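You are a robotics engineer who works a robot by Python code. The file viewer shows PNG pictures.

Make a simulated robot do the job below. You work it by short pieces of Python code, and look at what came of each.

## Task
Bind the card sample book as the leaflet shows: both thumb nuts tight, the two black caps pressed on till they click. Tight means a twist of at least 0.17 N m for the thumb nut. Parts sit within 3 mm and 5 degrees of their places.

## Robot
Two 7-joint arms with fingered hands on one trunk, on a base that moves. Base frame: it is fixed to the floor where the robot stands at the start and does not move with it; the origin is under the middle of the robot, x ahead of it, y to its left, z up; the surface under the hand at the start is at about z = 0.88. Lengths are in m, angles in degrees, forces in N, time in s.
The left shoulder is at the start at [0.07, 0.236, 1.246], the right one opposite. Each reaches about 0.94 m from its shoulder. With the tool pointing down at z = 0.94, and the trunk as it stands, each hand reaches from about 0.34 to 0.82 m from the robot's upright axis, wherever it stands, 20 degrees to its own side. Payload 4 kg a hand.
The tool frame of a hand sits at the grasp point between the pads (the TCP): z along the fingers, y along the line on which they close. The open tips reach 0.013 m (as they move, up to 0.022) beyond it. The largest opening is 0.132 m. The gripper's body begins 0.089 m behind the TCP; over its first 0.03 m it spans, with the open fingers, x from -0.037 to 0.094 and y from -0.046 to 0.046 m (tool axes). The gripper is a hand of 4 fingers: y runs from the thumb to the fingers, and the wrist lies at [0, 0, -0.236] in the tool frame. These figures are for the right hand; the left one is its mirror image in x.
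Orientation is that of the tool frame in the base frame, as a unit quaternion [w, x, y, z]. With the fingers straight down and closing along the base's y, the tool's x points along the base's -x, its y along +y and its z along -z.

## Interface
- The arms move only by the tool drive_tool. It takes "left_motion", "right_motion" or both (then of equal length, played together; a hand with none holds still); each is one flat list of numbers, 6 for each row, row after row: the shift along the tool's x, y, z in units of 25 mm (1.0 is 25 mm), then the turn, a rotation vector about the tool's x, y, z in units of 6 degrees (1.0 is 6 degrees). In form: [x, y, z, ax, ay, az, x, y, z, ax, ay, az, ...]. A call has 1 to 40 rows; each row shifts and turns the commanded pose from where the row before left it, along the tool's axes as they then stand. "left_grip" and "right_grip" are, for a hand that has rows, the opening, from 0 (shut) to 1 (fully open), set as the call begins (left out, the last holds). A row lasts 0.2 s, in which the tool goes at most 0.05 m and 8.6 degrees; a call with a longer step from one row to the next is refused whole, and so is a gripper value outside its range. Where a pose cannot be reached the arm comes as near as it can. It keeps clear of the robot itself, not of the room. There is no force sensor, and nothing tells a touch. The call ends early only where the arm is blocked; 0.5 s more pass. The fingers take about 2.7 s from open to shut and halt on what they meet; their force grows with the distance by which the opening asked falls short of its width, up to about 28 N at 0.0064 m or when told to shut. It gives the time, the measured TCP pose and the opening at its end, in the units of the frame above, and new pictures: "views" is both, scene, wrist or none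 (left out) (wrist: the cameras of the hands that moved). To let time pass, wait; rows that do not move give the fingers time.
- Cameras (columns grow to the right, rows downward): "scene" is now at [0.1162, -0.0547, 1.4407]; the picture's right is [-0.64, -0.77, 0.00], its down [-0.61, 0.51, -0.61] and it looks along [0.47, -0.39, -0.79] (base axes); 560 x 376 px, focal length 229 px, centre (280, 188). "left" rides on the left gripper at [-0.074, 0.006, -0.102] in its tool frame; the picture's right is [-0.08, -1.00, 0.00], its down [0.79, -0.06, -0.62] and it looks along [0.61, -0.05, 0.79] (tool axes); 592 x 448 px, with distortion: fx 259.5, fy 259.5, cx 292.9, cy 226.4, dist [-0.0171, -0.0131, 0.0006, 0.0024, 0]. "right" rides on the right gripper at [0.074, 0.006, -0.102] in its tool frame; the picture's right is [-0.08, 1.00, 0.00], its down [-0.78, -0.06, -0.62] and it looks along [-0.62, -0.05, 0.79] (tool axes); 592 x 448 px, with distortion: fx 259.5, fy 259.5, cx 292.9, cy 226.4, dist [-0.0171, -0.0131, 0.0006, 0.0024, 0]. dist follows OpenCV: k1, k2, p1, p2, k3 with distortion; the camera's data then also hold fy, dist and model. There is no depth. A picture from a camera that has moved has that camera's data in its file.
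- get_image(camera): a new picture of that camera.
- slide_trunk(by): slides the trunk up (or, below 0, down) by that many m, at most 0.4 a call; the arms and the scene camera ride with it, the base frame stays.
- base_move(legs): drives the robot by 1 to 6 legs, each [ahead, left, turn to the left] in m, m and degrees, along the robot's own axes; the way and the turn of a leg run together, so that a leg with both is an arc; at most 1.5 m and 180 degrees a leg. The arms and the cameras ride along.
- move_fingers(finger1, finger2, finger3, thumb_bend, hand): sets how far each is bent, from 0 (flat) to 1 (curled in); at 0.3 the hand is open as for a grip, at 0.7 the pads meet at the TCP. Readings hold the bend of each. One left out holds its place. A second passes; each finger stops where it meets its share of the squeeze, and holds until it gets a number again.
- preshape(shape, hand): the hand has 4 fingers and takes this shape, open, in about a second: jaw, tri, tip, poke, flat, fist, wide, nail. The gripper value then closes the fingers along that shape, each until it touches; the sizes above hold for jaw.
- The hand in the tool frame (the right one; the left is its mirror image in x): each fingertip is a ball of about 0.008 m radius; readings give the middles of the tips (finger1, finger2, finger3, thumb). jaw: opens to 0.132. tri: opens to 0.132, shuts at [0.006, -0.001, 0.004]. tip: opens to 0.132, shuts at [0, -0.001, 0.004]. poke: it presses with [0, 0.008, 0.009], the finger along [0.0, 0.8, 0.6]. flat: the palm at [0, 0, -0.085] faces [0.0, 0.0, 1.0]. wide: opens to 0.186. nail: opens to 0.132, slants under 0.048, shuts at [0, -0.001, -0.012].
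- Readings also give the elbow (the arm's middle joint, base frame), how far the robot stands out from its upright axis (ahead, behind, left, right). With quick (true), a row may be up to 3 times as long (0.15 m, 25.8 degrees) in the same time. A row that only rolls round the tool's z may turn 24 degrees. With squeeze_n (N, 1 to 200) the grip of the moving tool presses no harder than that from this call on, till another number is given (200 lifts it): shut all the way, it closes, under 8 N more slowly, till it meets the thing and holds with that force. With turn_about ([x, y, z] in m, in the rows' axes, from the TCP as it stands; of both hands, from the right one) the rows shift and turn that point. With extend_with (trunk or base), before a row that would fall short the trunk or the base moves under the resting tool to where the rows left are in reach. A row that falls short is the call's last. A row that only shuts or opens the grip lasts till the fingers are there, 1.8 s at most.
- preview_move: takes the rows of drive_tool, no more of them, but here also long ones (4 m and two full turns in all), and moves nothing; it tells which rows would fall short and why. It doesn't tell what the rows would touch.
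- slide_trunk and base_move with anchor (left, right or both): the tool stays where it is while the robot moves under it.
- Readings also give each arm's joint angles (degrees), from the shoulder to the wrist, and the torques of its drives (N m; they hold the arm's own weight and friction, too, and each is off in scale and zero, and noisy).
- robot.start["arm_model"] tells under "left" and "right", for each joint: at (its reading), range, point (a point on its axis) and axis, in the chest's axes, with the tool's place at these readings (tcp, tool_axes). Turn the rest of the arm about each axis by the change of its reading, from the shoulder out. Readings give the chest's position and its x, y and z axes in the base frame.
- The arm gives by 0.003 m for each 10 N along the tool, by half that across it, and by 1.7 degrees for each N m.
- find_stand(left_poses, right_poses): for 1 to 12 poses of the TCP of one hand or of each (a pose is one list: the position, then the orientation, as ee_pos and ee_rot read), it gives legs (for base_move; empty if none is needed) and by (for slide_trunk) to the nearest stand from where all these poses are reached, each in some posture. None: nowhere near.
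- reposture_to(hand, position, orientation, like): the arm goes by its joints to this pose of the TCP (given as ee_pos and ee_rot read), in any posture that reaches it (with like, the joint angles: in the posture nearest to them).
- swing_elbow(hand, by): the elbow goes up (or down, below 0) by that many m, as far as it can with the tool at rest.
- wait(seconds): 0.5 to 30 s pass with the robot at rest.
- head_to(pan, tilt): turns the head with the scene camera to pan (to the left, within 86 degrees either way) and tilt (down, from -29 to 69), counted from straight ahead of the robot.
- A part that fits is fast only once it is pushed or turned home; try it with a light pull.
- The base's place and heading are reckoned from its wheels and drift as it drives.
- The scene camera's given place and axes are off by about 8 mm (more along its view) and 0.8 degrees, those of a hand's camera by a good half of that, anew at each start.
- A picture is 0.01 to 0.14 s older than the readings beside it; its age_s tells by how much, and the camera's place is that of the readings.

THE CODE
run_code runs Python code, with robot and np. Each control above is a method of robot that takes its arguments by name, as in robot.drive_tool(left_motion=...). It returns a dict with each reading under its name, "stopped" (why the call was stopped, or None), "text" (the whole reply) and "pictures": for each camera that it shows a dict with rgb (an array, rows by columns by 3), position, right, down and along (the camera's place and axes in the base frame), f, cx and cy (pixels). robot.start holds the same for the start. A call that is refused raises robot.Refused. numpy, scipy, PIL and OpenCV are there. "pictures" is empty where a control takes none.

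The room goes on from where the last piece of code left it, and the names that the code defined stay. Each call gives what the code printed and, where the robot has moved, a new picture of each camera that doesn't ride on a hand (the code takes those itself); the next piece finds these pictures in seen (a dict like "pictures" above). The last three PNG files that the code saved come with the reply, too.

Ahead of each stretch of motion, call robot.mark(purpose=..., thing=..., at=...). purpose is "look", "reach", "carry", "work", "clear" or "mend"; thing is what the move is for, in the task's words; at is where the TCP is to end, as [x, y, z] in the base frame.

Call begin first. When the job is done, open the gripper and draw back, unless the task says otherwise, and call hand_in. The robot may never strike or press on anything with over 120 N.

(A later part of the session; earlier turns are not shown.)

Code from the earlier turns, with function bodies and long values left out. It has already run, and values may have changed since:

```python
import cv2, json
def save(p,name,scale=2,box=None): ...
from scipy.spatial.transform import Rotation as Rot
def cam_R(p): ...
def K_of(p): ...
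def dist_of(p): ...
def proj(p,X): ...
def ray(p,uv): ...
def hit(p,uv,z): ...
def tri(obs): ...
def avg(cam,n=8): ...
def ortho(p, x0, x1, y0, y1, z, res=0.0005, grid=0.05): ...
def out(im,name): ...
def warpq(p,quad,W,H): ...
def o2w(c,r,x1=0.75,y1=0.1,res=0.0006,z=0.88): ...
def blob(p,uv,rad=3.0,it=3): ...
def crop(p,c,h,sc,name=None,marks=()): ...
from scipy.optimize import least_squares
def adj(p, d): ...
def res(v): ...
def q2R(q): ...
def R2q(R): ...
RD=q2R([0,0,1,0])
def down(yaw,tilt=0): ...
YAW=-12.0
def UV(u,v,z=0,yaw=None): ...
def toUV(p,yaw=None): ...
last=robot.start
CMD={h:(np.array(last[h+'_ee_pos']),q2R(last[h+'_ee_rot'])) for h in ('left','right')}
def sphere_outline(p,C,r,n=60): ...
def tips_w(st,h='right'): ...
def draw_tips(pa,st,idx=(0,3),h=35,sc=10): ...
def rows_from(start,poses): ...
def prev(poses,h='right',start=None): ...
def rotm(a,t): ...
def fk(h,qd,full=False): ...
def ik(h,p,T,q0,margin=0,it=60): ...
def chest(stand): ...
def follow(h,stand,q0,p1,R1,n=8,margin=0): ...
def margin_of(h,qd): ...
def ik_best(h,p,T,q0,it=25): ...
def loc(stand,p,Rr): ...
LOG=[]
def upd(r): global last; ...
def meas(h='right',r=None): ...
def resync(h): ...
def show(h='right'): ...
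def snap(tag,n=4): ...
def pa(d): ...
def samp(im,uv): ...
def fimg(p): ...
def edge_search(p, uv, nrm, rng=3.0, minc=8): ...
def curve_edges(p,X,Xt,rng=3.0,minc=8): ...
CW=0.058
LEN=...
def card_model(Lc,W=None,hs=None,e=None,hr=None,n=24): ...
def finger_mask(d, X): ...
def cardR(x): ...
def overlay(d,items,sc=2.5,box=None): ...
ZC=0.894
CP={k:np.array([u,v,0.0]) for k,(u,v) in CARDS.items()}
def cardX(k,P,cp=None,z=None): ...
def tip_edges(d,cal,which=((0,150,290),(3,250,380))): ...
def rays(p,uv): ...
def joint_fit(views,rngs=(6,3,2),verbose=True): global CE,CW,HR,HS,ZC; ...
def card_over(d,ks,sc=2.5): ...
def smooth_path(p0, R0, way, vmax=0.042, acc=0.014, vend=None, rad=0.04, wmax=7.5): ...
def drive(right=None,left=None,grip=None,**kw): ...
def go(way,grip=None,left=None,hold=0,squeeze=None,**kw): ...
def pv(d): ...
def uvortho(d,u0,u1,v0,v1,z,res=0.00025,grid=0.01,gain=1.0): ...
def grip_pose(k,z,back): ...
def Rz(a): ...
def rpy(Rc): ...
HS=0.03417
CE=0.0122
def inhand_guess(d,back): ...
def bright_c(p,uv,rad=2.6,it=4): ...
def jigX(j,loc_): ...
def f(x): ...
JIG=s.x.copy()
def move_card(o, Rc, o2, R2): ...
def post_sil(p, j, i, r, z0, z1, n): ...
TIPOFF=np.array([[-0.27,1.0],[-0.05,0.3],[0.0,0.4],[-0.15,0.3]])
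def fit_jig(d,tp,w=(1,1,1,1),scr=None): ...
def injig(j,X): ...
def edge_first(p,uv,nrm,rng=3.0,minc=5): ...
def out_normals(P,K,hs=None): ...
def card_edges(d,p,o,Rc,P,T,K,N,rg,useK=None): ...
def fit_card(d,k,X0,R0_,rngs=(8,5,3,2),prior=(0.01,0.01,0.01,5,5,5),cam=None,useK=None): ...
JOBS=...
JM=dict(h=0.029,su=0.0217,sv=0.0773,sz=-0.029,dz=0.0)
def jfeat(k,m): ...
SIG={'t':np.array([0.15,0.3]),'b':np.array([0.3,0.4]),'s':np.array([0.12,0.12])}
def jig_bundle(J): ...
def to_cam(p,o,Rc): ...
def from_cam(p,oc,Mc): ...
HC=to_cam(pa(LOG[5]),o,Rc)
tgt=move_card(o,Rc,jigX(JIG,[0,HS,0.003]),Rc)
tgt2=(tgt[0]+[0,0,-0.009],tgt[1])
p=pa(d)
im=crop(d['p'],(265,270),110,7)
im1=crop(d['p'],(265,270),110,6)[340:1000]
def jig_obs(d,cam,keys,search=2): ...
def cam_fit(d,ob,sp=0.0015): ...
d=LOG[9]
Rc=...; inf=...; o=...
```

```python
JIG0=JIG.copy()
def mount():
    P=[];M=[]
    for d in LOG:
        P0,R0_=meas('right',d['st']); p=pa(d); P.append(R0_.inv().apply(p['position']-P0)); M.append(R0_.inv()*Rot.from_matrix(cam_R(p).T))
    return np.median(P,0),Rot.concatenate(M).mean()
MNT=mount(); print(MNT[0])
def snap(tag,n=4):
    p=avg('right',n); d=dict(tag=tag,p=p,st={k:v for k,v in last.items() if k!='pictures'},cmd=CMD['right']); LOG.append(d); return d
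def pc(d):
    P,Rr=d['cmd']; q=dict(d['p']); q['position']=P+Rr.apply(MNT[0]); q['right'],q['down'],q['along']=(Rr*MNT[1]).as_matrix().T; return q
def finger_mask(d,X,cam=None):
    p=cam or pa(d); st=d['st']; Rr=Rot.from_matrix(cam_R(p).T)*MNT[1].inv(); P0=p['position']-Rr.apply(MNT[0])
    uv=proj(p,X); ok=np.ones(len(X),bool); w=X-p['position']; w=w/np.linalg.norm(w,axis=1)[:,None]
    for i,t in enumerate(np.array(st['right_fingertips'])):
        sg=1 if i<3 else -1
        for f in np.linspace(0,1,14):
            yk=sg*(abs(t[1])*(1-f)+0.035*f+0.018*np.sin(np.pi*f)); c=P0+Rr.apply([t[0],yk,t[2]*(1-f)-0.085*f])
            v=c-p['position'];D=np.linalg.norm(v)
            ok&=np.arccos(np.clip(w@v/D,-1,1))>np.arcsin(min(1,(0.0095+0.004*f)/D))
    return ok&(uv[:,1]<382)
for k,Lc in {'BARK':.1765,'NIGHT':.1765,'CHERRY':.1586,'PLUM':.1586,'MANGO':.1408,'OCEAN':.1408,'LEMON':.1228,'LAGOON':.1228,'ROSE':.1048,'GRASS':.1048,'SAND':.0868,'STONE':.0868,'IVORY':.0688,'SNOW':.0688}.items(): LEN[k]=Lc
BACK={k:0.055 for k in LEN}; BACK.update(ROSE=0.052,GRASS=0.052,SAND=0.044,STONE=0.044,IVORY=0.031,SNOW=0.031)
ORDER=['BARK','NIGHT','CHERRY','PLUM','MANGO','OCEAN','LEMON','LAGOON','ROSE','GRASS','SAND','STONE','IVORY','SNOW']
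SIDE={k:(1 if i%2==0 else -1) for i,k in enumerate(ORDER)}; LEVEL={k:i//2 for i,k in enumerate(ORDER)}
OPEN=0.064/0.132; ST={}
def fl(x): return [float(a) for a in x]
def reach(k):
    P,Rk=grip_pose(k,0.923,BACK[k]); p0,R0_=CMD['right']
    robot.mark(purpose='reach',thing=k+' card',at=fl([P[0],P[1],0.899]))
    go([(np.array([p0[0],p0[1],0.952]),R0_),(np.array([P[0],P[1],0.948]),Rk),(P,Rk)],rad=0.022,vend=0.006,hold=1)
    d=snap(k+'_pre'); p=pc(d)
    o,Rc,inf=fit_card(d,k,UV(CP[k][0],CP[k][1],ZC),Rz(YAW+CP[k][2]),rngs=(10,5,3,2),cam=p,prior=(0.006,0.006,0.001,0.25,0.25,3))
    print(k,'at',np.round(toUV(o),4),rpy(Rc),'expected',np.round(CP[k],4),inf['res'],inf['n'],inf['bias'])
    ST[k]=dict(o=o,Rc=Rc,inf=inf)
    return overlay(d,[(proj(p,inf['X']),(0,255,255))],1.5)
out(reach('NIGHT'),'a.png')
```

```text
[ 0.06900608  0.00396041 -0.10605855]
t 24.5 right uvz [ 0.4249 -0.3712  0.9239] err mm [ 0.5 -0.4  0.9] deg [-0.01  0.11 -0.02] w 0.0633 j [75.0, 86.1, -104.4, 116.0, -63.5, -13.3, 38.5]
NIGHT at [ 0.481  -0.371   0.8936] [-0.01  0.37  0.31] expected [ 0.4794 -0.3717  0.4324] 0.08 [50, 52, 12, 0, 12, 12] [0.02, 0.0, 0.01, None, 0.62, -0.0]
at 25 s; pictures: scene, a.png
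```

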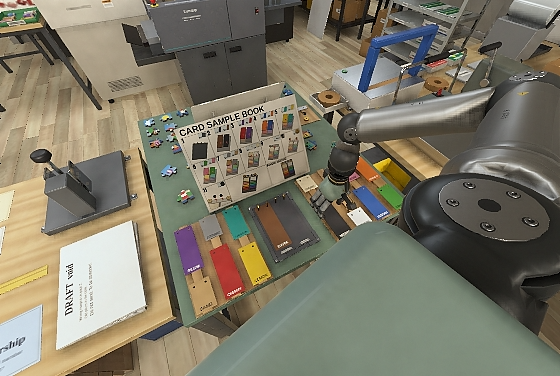

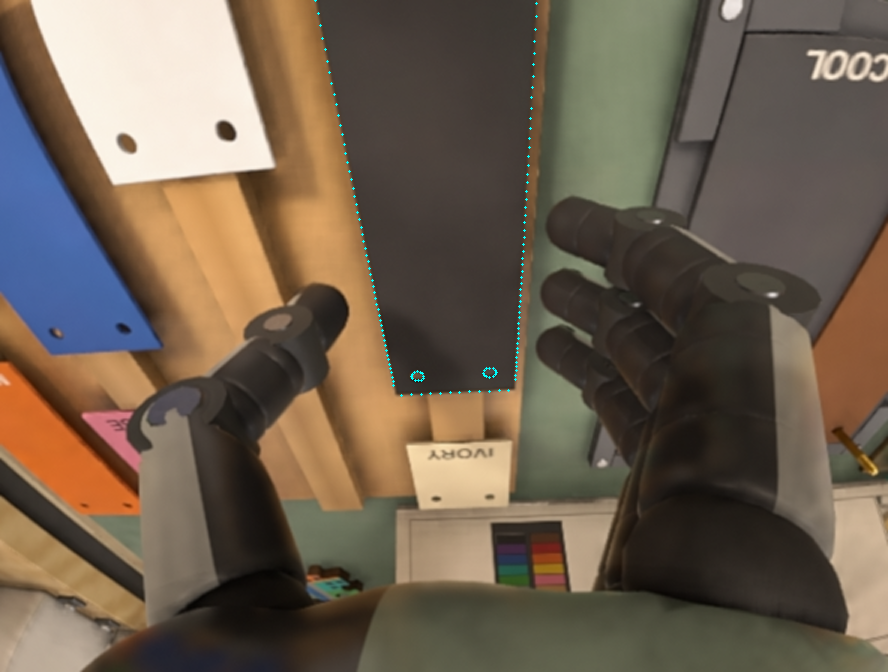

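```python
HT=MNT[0]+MNT[1].apply(HC[0]); print('BARK in tool',np.round(HT,4))
def in_tool_guess(k): return np.array([-BACK[k],-0.0015,HT[2]])
def cam_from_tool(v): return MNT[1].inv().apply(v-MNT[0])
M_TOOL=(MNT[1].inv()*RD.inv()).as_matrix()
def pick(k,dv=0.0):
    o,Rc=ST[k]['o'].copy(),ST[k]['Rc']; o[2]=0.65*o[2]+0.35*0.8950
    Rk=down(YAW+rpy(Rc)[2]); P=o-Rk.apply(in_tool_guess(k)+[0,-dv,0])
    go([(P+[0,0,0.012],Rk),(P,Rk)],acc=0.007,vend=0.004,rad=0.008)
    drive([CMD['right']],grip=0.0,squeeze_n=8); w=last['right_gripper_width']; print('grip',w,last['right_fingertips'])
    d=snap(k+'_grip'); p=pc(d)
    o,Rc,inf=fit_card(d,k,ST[k]['o'],ST[k]['Rc'],rngs=(6,3,2),cam=p,prior=(0.003,0.003,0.002,2,2,2))
    ST[k]['hc']=to_cam(p,o,Rc); print('in tool',np.round(MNT[0]+MNT[1].apply(ST[k]['hc'][0]),4),rpy(Rc),inf['res'],inf['n'])
    return 0.052<w<0.058
def carry(k):
    p0,R0_=CMD['right']; dd=dict(p=LOG[-1]['p'],cmd=CMD['right']); o,Rc=from_cam(pc(dd),*ST[k]['hc'])
    yaw=rpy(Rc)[2]; tg=move_card(o,Rz(YAW+yaw),jigX(JIG,[-0.027,SIDE[k]*HS,0.0085]),Rz(YAW+JIG[3]))
    robot.mark(purpose='carry',thing=k+' card',at=fl(tg[0]+UV(0.027,0,-0.02)))
    via=tg[0]+UV(-0.008,0,0.016)
    go([(np.array([p0[0],p0[1],0.948]),R0_),(via,tg[1]),tg],acc=0.010,rad=0.025,vend=0.004,hold=1)
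    return measure(k,'_hov')
def measure(k,tag):
    d=snap(k+tag,6)
    keys=['t0','t1','t2','t3','s0','s1']
    o,Rc,inf=fit_card(d,k,*from_cam(pa(d),*ST[k]['hc']),rngs=(5,3,2),cam=pa(d),prior=(0.003,0.003,0.003,3,3,2)); hc=to_cam(pa(d),o,Rc)
    def vis(kk,cam):
        X=jigX(JIG,jfeat(kk,JM)); oo,RR=from_cam(cam,*hc); a=RR.inv().apply(cam['position']-oo); b=RR.inv().apply(X-oo); c=a+(b-a)*a[2]/(a[2]-b[2])
        mg=0.003 if kk[0]=='t' else 0.004
        return not(abs(c[1])<CW/2+mg and c[0]<CE+mg)
    ks=[kk for kk in keys if vis(kk,pa(d))]
    ob=jig_obs(d,pa(d),ks); e=cam_fit(d,ob); ob=jig_obs(d,pv(d),ks); e=cam_fit(d,ob); d['ob']=ob
    o,Rc=from_cam(pv(d),*hc)
    print(k,'card in jig mm',np.round(injig(JIG,o)*1e3,1),rpy(Rc),'in tool',np.round(MNT[0]+MNT[1].apply(hc[0]),4),inf['res'],inf['n'],inf['bias']); print('  jig',e,np.round(d['dv'][:3]*1e3,1))
    ST[k].update(o=o,Rc=Rc,hc=hc,d=d)
    X=from_cam(pv(d),*hc); X=X[0]+X[1].apply(card_model(LEN[k],n=60)[0])
    im=overlay(d,[(proj(pv(d),X),(0,255,255)),(np.array(list(ob.values())),(255,0,0))],4,(120,190,460,340))
    return im
if pick('NIGHT'): out(carry('NIGHT'),'a.png')
```

```text
BARK in tool [-0.0567 -0.0019  0.0036]
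t 25.9 right uvz [ 0.4263 -0.3708  0.8984] err mm [ 0.4 -0.9  0.7] deg [-0.01  0.11  0.21] w 0.0633 j [72.1, 84.0, -105.8, 113.3, -59.1, -14.3, 37.1]
grip 0.0544 [[0.0224, 0.0344, 0.0048], [0.0002, 0.0347, 0.0056], [-0.0223, 0.0349, 0.0051], [-0.0001, -0.0375, 0.0032]]
in tool [-0.0565 -0.001   0.0037] [-0.77  0.18  0.66] 0.09 [29, 47, 12, 0, 12, 12]
t 29.4 right uvz [ 0.4618 -0.2423  0.9302] err mm [0.6 0.  0.5] deg [ 0.22  0.14 -0.03] w 0.0542 j [76.5, 65.9, -101.7, 116.1, -70.2, -15.3, 60.1]
NIGHT card in jig mm [-25.7 -33.7   9.2] [-0.8   1.72 -0.03] in tool [-0.0562 -0.0009  0.0027] 0.13 [27, 45, 12, 0, 12, 12] [-0.07, -0.01, 0.06, None, 0.29, 0.01]
  jig {'t1': [0.1, 0.0], 't2': [-0.2, -0.5], 't3': [0.1, 0.4]} [-0.4  0.6  0.3]
at 29 s; pictures: scene, a.png
```

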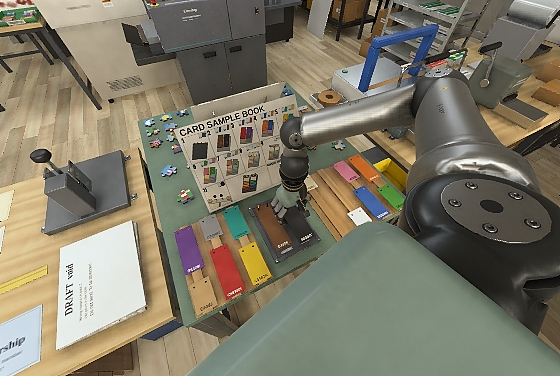

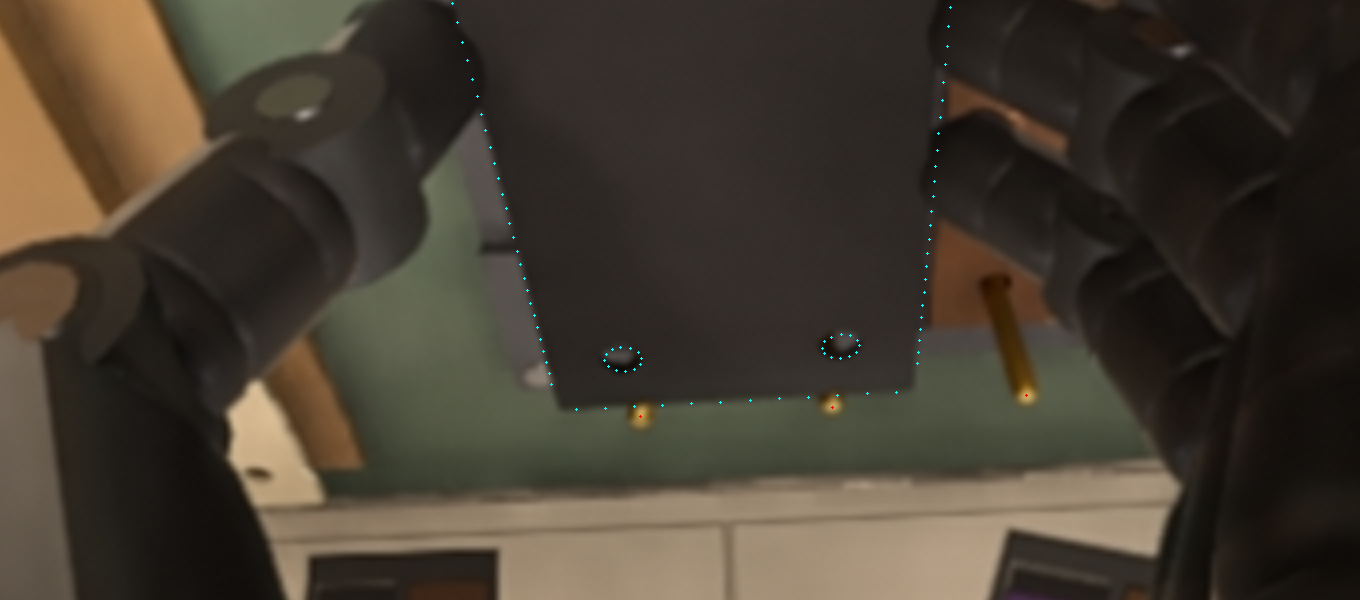

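```python
dg,dh=LOG[-2],LOG[-1]
def gain(im,g): return np.clip(im.astype(float)*g,0,255).astype(np.uint8)
og,Rg,infg=fit_card(dg,'NIGHT',*from_cam(pc(dg),*ST['NIGHT']['hc']),rngs=(5,3,2),cam=pc(dg),prior=(0.003,0.003,0.002,2,2,2)); hcg=to_cam(pc(dg),og,Rg); print(hcg[0],ST['NIGHT']['hc'][0],infg['bias'])
its=[(proj(pc(dg),infg['X']),(0,255,255))]
out(np.hstack([gain(overlay(dg,its,4,(180,0,380,310)),1.5),gain(overlay(dh,its,4,(180,0,380,310)),2.2)]),'a.png')
```

```text
[0.00589291 0.03190097 0.16360885] [0.00592395 0.03224918 0.16268568] [0.03, 0.03, -0.03, None, 0.42, 0.28]
at 29 s; pictures: a.png
```

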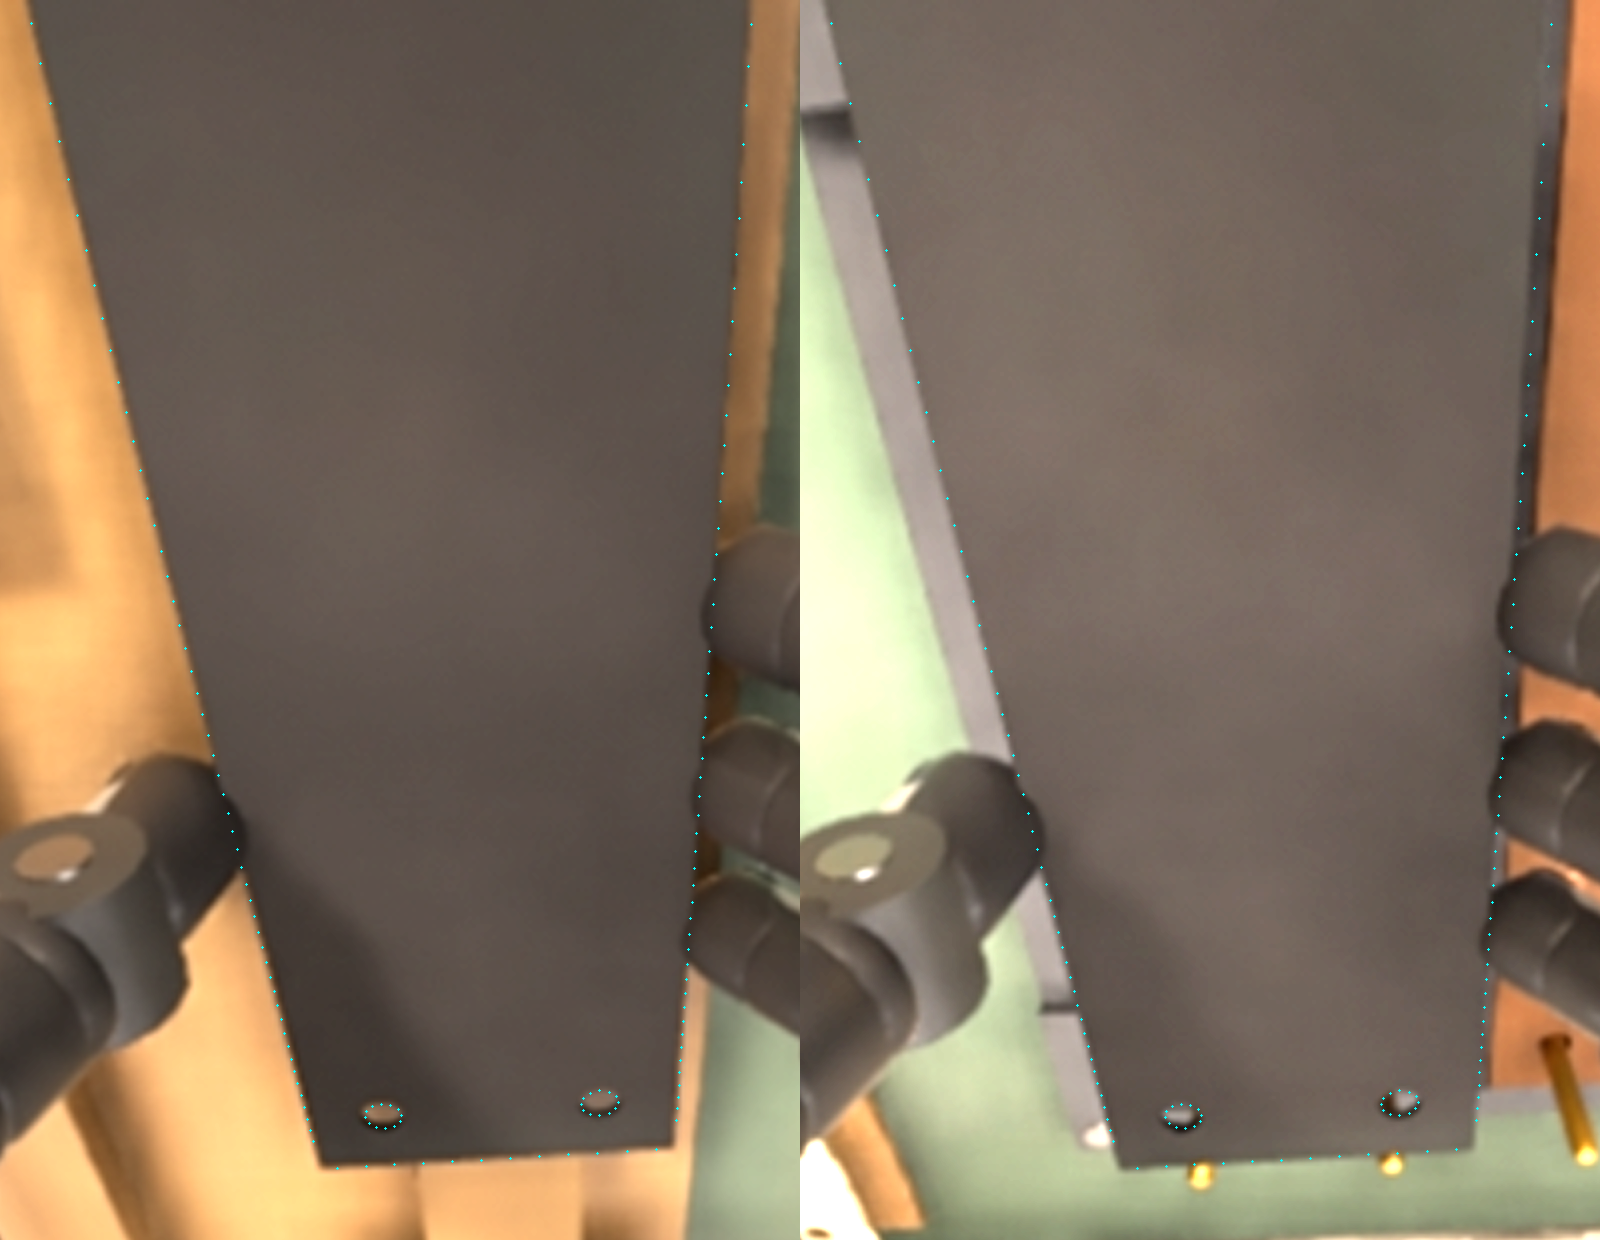

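```python
def blend(hg,hh):
    if np.linalg.norm(hg[0]-hh[0])>0.002: print('card moved in the grip',np.round((hh[0]-hg[0])*1e3,1)); return hh
    r=0.5*(np.linalg.norm(hg[0])+0.0003)+0.5*np.linalg.norm(hh[0]); return hh[0]/np.linalg.norm(hh[0])*r,hg[1]
BIAS=np.array([-0.0002,-0.0003])
def thread(k):
    d=ST[k]['d']; hc=blend(ST[k]['hg'],ST[k]['hc']); o,Rc=from_cam(pv(d),*hc); ST[k]['hb']=hc
    yaw=rpy(Rc)[2]; dy=np.clip(JIG[3]-yaw,-1,1)*0.7
    print('from',np.round(injig(JIG,o)*1e3,1),'yaw',yaw)
    tg=move_card(o,Rz(0),jigX(JIG,[BIAS[0],SIDE[k]*HS+BIAS[1],0.0045]),Rz(dy))
    a=smooth_path(*CMD['right'],[tg],acc=0.008,vend=0.003)
    b=[(tg[0]+[0,0,-z],tg[1]) for z in (0.0005,0.003,0.0055,0.008,0.0105)]
    drive(a+b); show()
    d=snap(k+'_in'); ks=['t0','t1','t2'] if SIDE[k]>0 else ['t1','t2','t3']
    o,Rc,inf=fit_card(d,k,*from_cam(pa(d),*hc),rngs=(6,3,2),cam=pa(d),useK=(0,1,2),prior=(0.002,0.002,0.004,3,5,1)); h2=to_cam(pa(d),o,Rc)
    dt=MNT[1].apply(h2[0]-hc[0]); print('card shift in tool mm',np.round(dt*1e3,1),rpy(Rc))
    try:
        ob=jig_obs(d,pa(d),ks+(['s0'] if SIDE[k]>0 else [])); e=cam_fit(d,ob); print('  rigid',np.round(injig(JIG,from_cam(pv(d),*hc)[0])*1e3,1),'real',np.round(injig(JIG,from_cam(pv(d),*h2)[0])*1e3,1),e)
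    except Exception as ex: print(ex)
    ST[k]['d_in']=d
    return crop(d['p'],(295,265),100,7)[400:1050]
ST['NIGHT']['hg']=hcg
out(thread('NIGHT'),'a.png')
```

```text
from [-25.2 -33.7   8.9] yaw 0.42
t 31.5 right uvz [ 0.4864 -0.2427  0.9154] err mm [0.2 0.1 0.5] deg [0.11 0.01 0.12] w 0.054 j [75.2, 63.3, -101.3, 109.9, -68.6, -14.4, 56.5]
card shift in tool mm [ 0.9 -0.2 -7.2] [ 1.06 -6.99  0.85]
  rigid [  0.2 -34.1  -5.6] real [ -0.7 -34.3   1.6] {'t1': [0.1, 0.3], 't2': [-0.3, 0.1], 't3': [0.1, -0.4]}
at 32 s; pictures: scene, a.png
```

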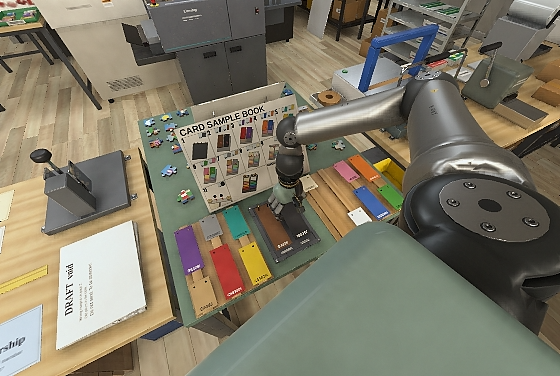

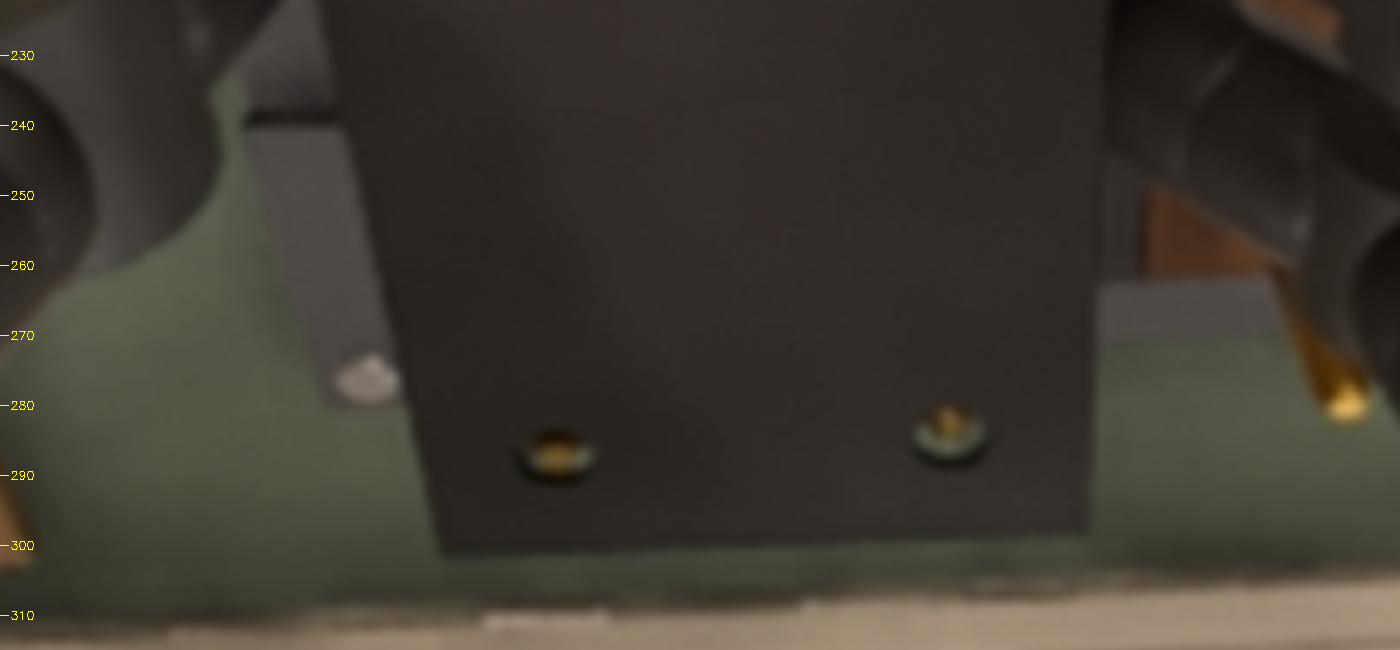

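```python
d=snap('NIGHT_stuck',12); k='NIGHT'
s1=blob(d['p'],(247.5,276.6),5.0); t1=bright_c(d['p'],(387.4,279.7),2.2)+TIPOFF[1]
print(s1,t1,cam_fit(d,{'s1':s1,'t1':t1}),np.round(d['dv'][:3]*1e3,1))
o,Rc=from_cam(pv(d),*ST[k]['hb']); print('rigid',np.round(injig(JIG,o)*1e3,1))
o=o+[0,0,0.007]; Rc=Rc*Rot.from_euler('y',-7,degrees=True)
o,Rc,inf=fit_card(d,k,o,Rc,rngs=(3,2),cam=pv(d),useK=(0,1,2),prior=(0.002,0.002,0.004,3,5,1)); print(np.round(injig(JIG,o)*1e3,1),rpy(Rc),inf['res'],inf['n'])
ims=[]
for i,c in ((3,(275,287)),(2,(331,284))):
    im=gain(crop(d['p'],c,10,36),2.2); u0,v0=c[0]-10,c[1]-10
    a=np.linspace(0,2*np.pi,40); cir=np.c_[np.cos(a),np.sin(a),0*a]
    hc_=np.array([0,(1 if i==2 else -1)*HS/2,0])
    for X,col in ((o+Rc.apply(hc_+cir*0.0029),(0,255,255)),(o+Rc.apply(hc_+cir*0.0029-[0,0,0.0015]),(0,120,255)),(jigX(JIG,jfeat('t%d'%i,JM)+cir*0.0021),(255,0,0))):
        for uv in proj(pv(d),X): cv2.circle(im,(int((uv[0]-u0)*36),int((uv[1]-v0)*36)),2,col,-1)
    ims.append(im)
out(np.hstack(ims),'a.png')
```

```text
[247.80835808 276.32472055] [387.46621299 280.15083636] {'s1': [-0.0, -0.1], 't1': [0.0, 0.5]} [-0.9  1.1 -1.6]
rigid [ -1.6 -34.6  -4.4]
[ -2.5 -34.8   2.9] [ 1.13 -6.95  0.75] 0.11 [26, 41, 12, 0, 0, 0]
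at 32 s; pictures: a.png
```

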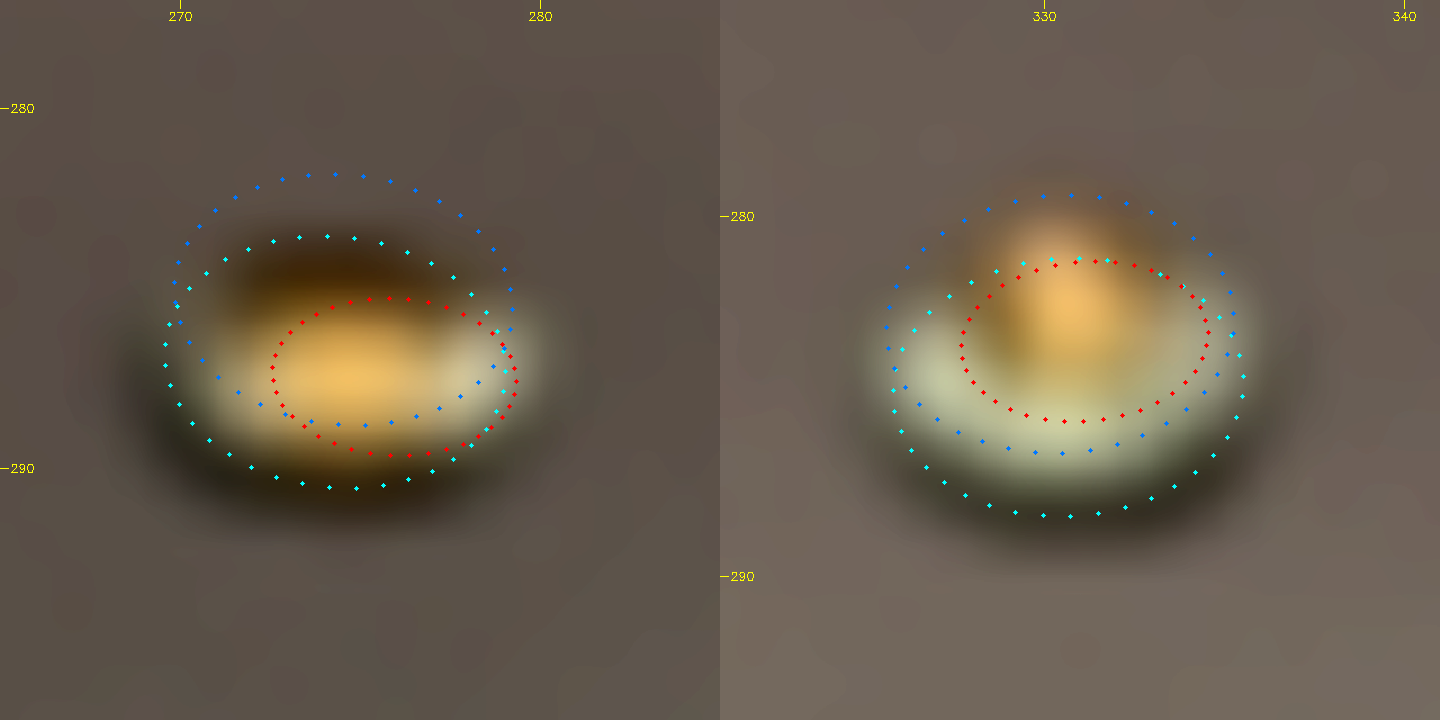

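```python
def jig_marks(d,cam,c,h,sc,g=1.6):
    im=gain(crop(d['p'],c,h,sc),g); u0,v0=int(round(c[0]))-h,int(round(c[1]))-h
    a=np.linspace(0,2*np.pi,24); cir=np.c_[np.cos(a),np.sin(a),0*a]; Xs=[]
    for i in range(4):
        Xs.append(jigX(JIG,jfeat('t%d'%i,JM)+cir*0.0021)); Xs.append(post_sil(cam,JIG,i,0.0021,-0.028,0,29)[0])
    for s_ in ('s0','s1'): Xs.append(jigX(JIG,jfeat(s_,JM)+cir*0.003))
    for uv in proj(cam,np.vstack(Xs)): cv2.circle(im,(int(round((uv[0]-u0)*sc)),int(round((uv[1]-v0)*sc))),1,(255,0,0),-1)
    return im
dh=ST['NIGHT']['d']; di=ST['NIGHT']['d_in']
out(np.vstack([jig_marks(dh,pv(dh),(317,280),80,10)[560:1040],jig_marks(di,pv(di),(317,275),80,10)[560:1040],jig_marks(LOG[4],pv(LOG[4]),(292,280),80,10)[560:1040]]),'a.png')
```

```text
at 32 s; pictures: a.png
```

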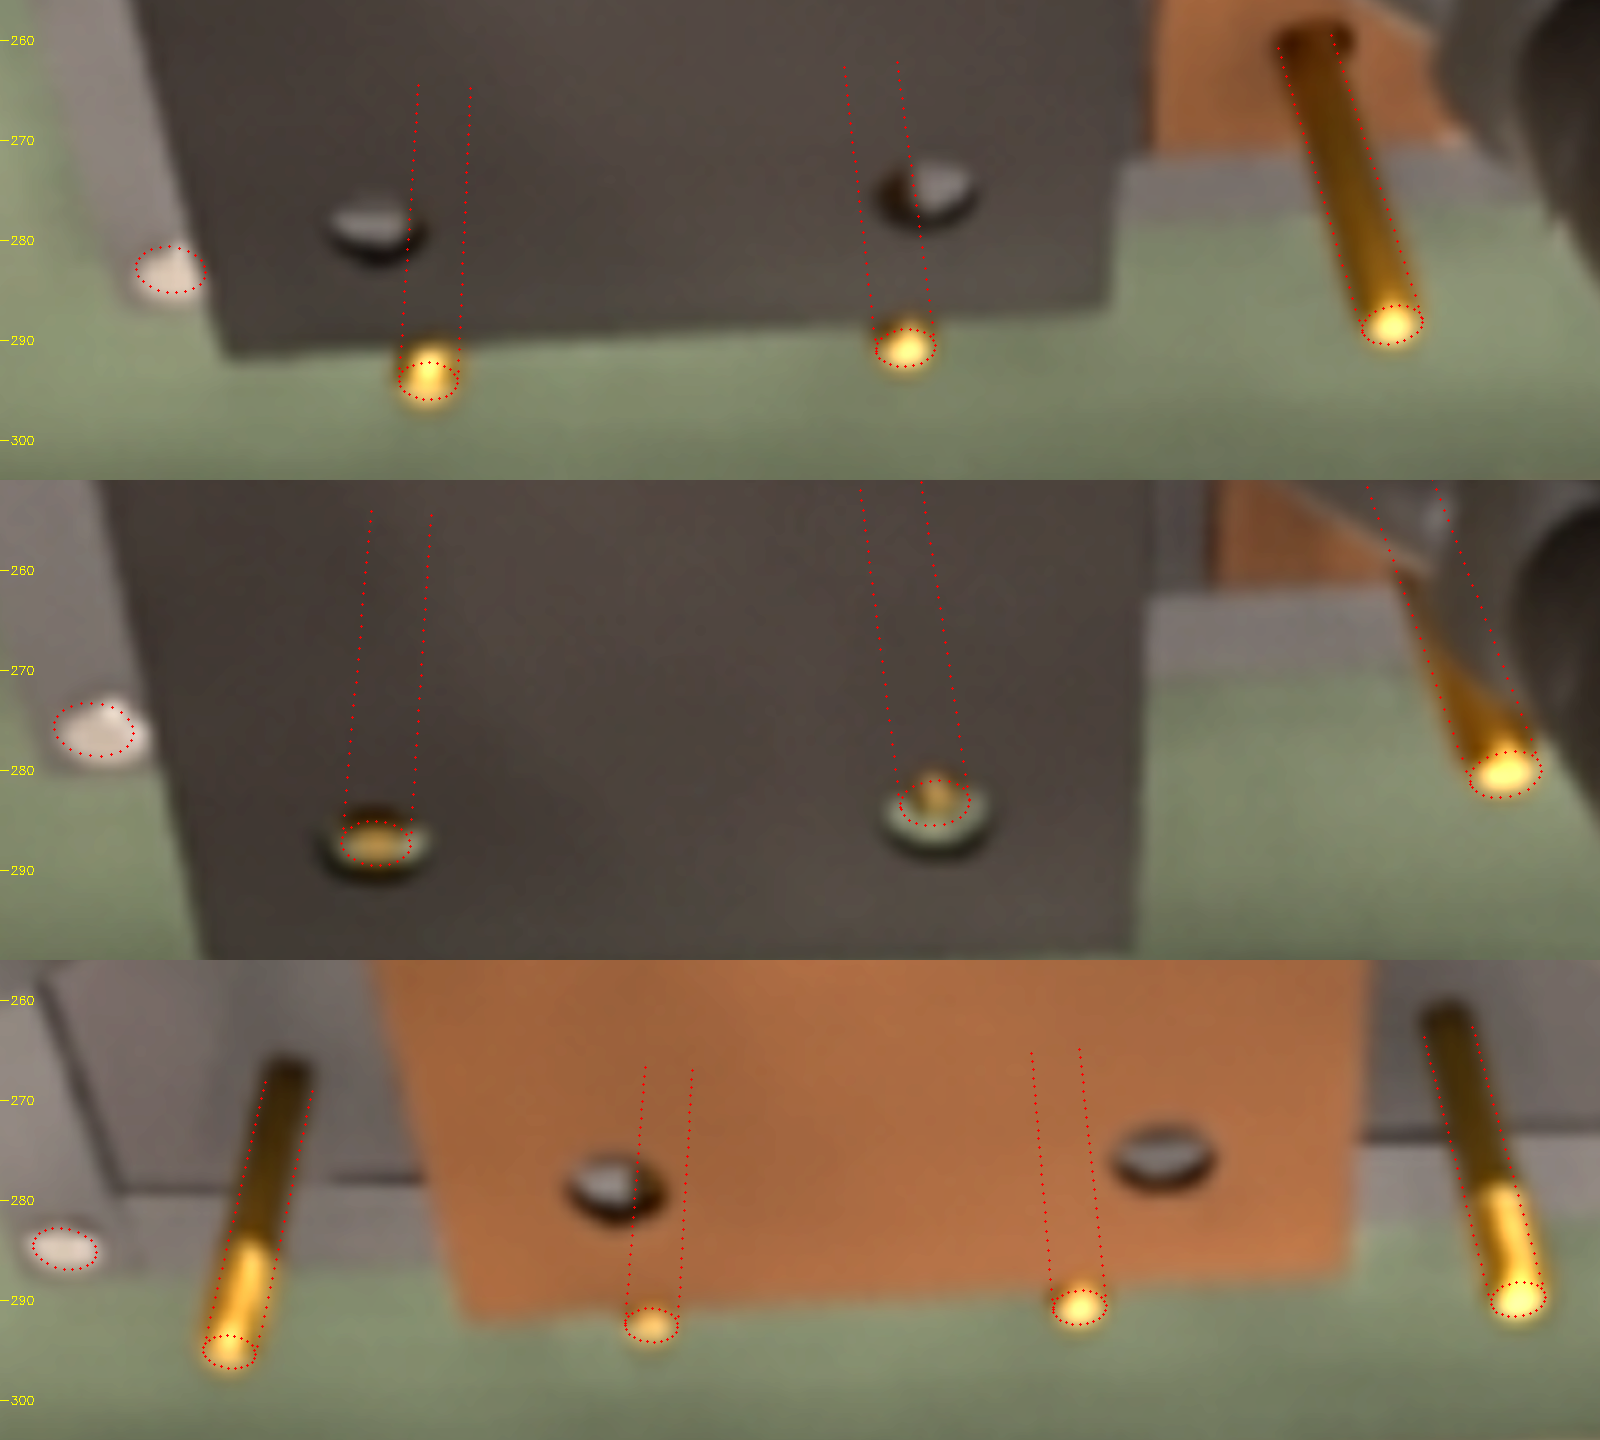

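```python
robot.mark(purpose='mend',thing='NIGHT card',at=fl(CMD['right'][0]+UV(0.0012,0,-0.004)))
P,Rr=CMD['right']
drive([(P+UV(0.0007,0,0),Rr),(P+UV(0.0013,0,-0.0005),Rr),(P+UV(0.0013,0,-0.002),Rr),(P+UV(0.0012,0,-0.0035),Rr)]); show()
d=snap('NIGHT_n1',8)
ob={'s1':blob(d['p'],proj(pa(d),jigX(JIG,jfeat('s1',JM))),5.0)}; ob.update(jig_obs(d,pa(d),['t1','t2','t3'])); print(cam_fit(d,ob))
o,Rc=from_cam(pv(d),*ST[k]['hb']); print('rigid',np.round(injig(JIG,o)*1e3,1))
o,Rc,inf=fit_card(d,k,o+[0,0,0.007],Rc*Rot.from_euler('y',-7,degrees=True),rngs=(6,3,2),cam=pv(d),useK=(0,1,2),prior=(0.002,0.002,0.004,3,5,1)); print(np.round(injig(JIG,o)*1e3,1),rpy(Rc),inf['res'],inf['n'])
out(jig_marks(d,pv(d),(317,280),80,10)[460:1140],'a.png')
```

```text
t 32.8 right uvz [ 0.4888 -0.2434  0.9097] err mm [ 1.4 -0.6 -1.7] deg [0.23 0.02 0.23] w 0.0537 j [74.7, 63.0, -101.4, 109.0, -67.9, -14.5, 55.9]
{'s1': [-0.1, -0.2], 't1': [-0.1, 0.4], 't2': [0.2, 0.0], 't3': [0.9, 0.5]}
rigid [  0.4 -34.5 -10.1]
[ -0.6 -34.4  -1.2] [ 2.37 -7.92  0.81] 0.12 [27, 36, 12, 0, 0, 0]
at 33 s; pictures: scene, a.png
```

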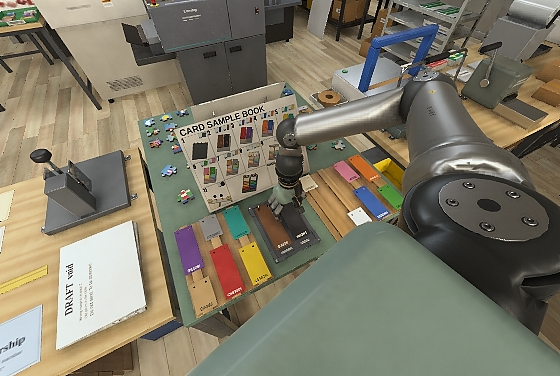

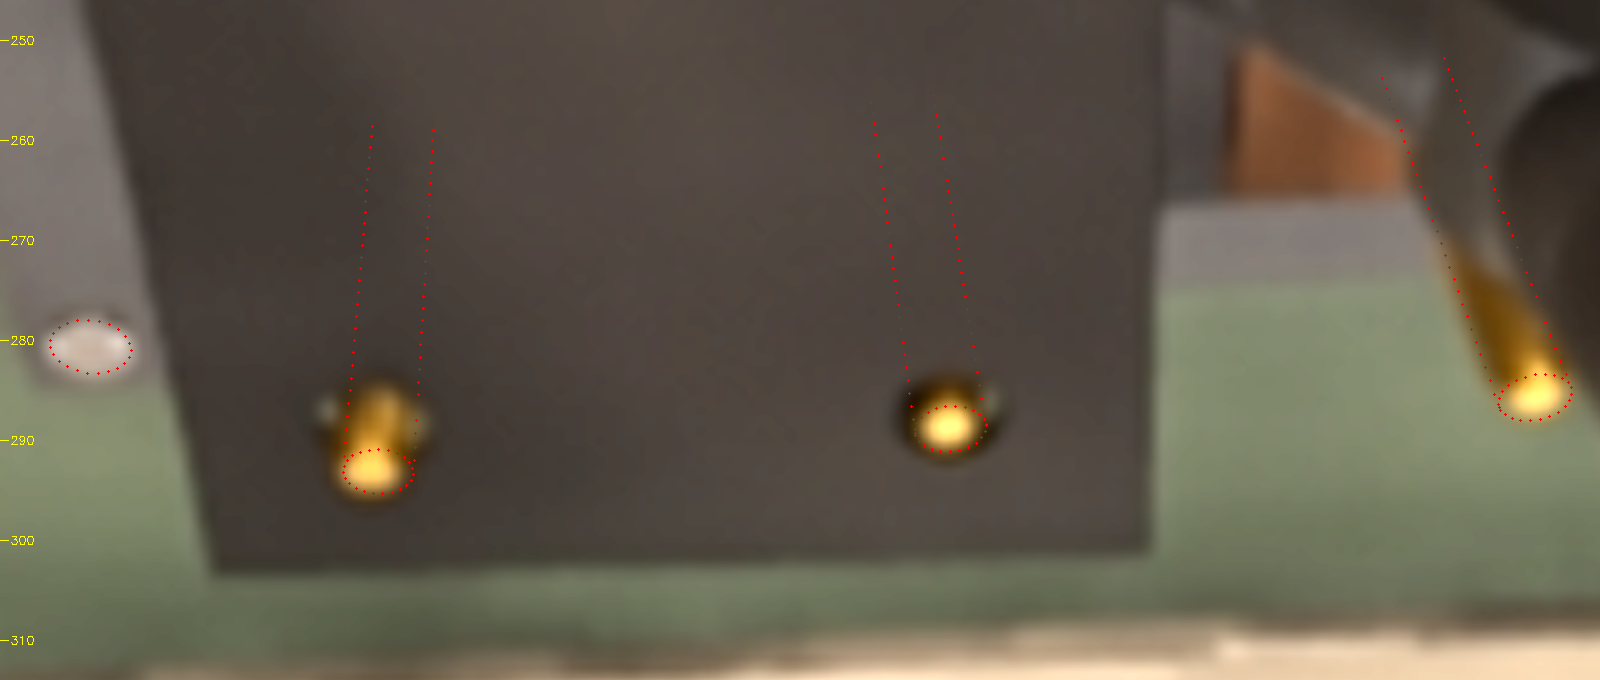

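```python
robot.mark(purpose='carry',thing='NIGHT card',at=fl(CMD['right'][0]+UV(0,0,-0.0065)))
go([(CMD['right'][0]+UV(0,0,-0.0065),CMD['right'][1])],acc=0.003,vmax=0.003,vend=0.002)
d=snap('NIGHT_low',3); im1=gain(crop(d['p'],(315,275),100,7)[400:1050],1.6)
robot.mark(purpose='clear',thing='NIGHT card',at=fl(CMD['right'][0]+[0,0,0.04]))
drive([CMD['right']],grip=OPEN); show()
d=snap('NIGHT_rel',4); out(np.vstack([im1,gain(crop(d['p'],(315,275),100,7)[400:1050],1.6)]),'b.png')
```

```text
t 33.6 right uvz [ 0.4884 -0.2427  0.9063] err mm [1.  0.2 1.4] deg [0.22 0.14 0.23] w 0.0537 j [74.1, 62.7, -101.6, 108.3, -67.3, -14.7, 55.4]
t 34.8 right uvz [ 0.4882 -0.2426  0.9063] err mm [0.8 0.2 1.4] deg [0.22 0.14 0.23] w 0.0625 j [74.1, 62.8, -101.6, 108.4, -67.2, -14.8, 55.4]
at 35 s; pictures: scene, b.png
```

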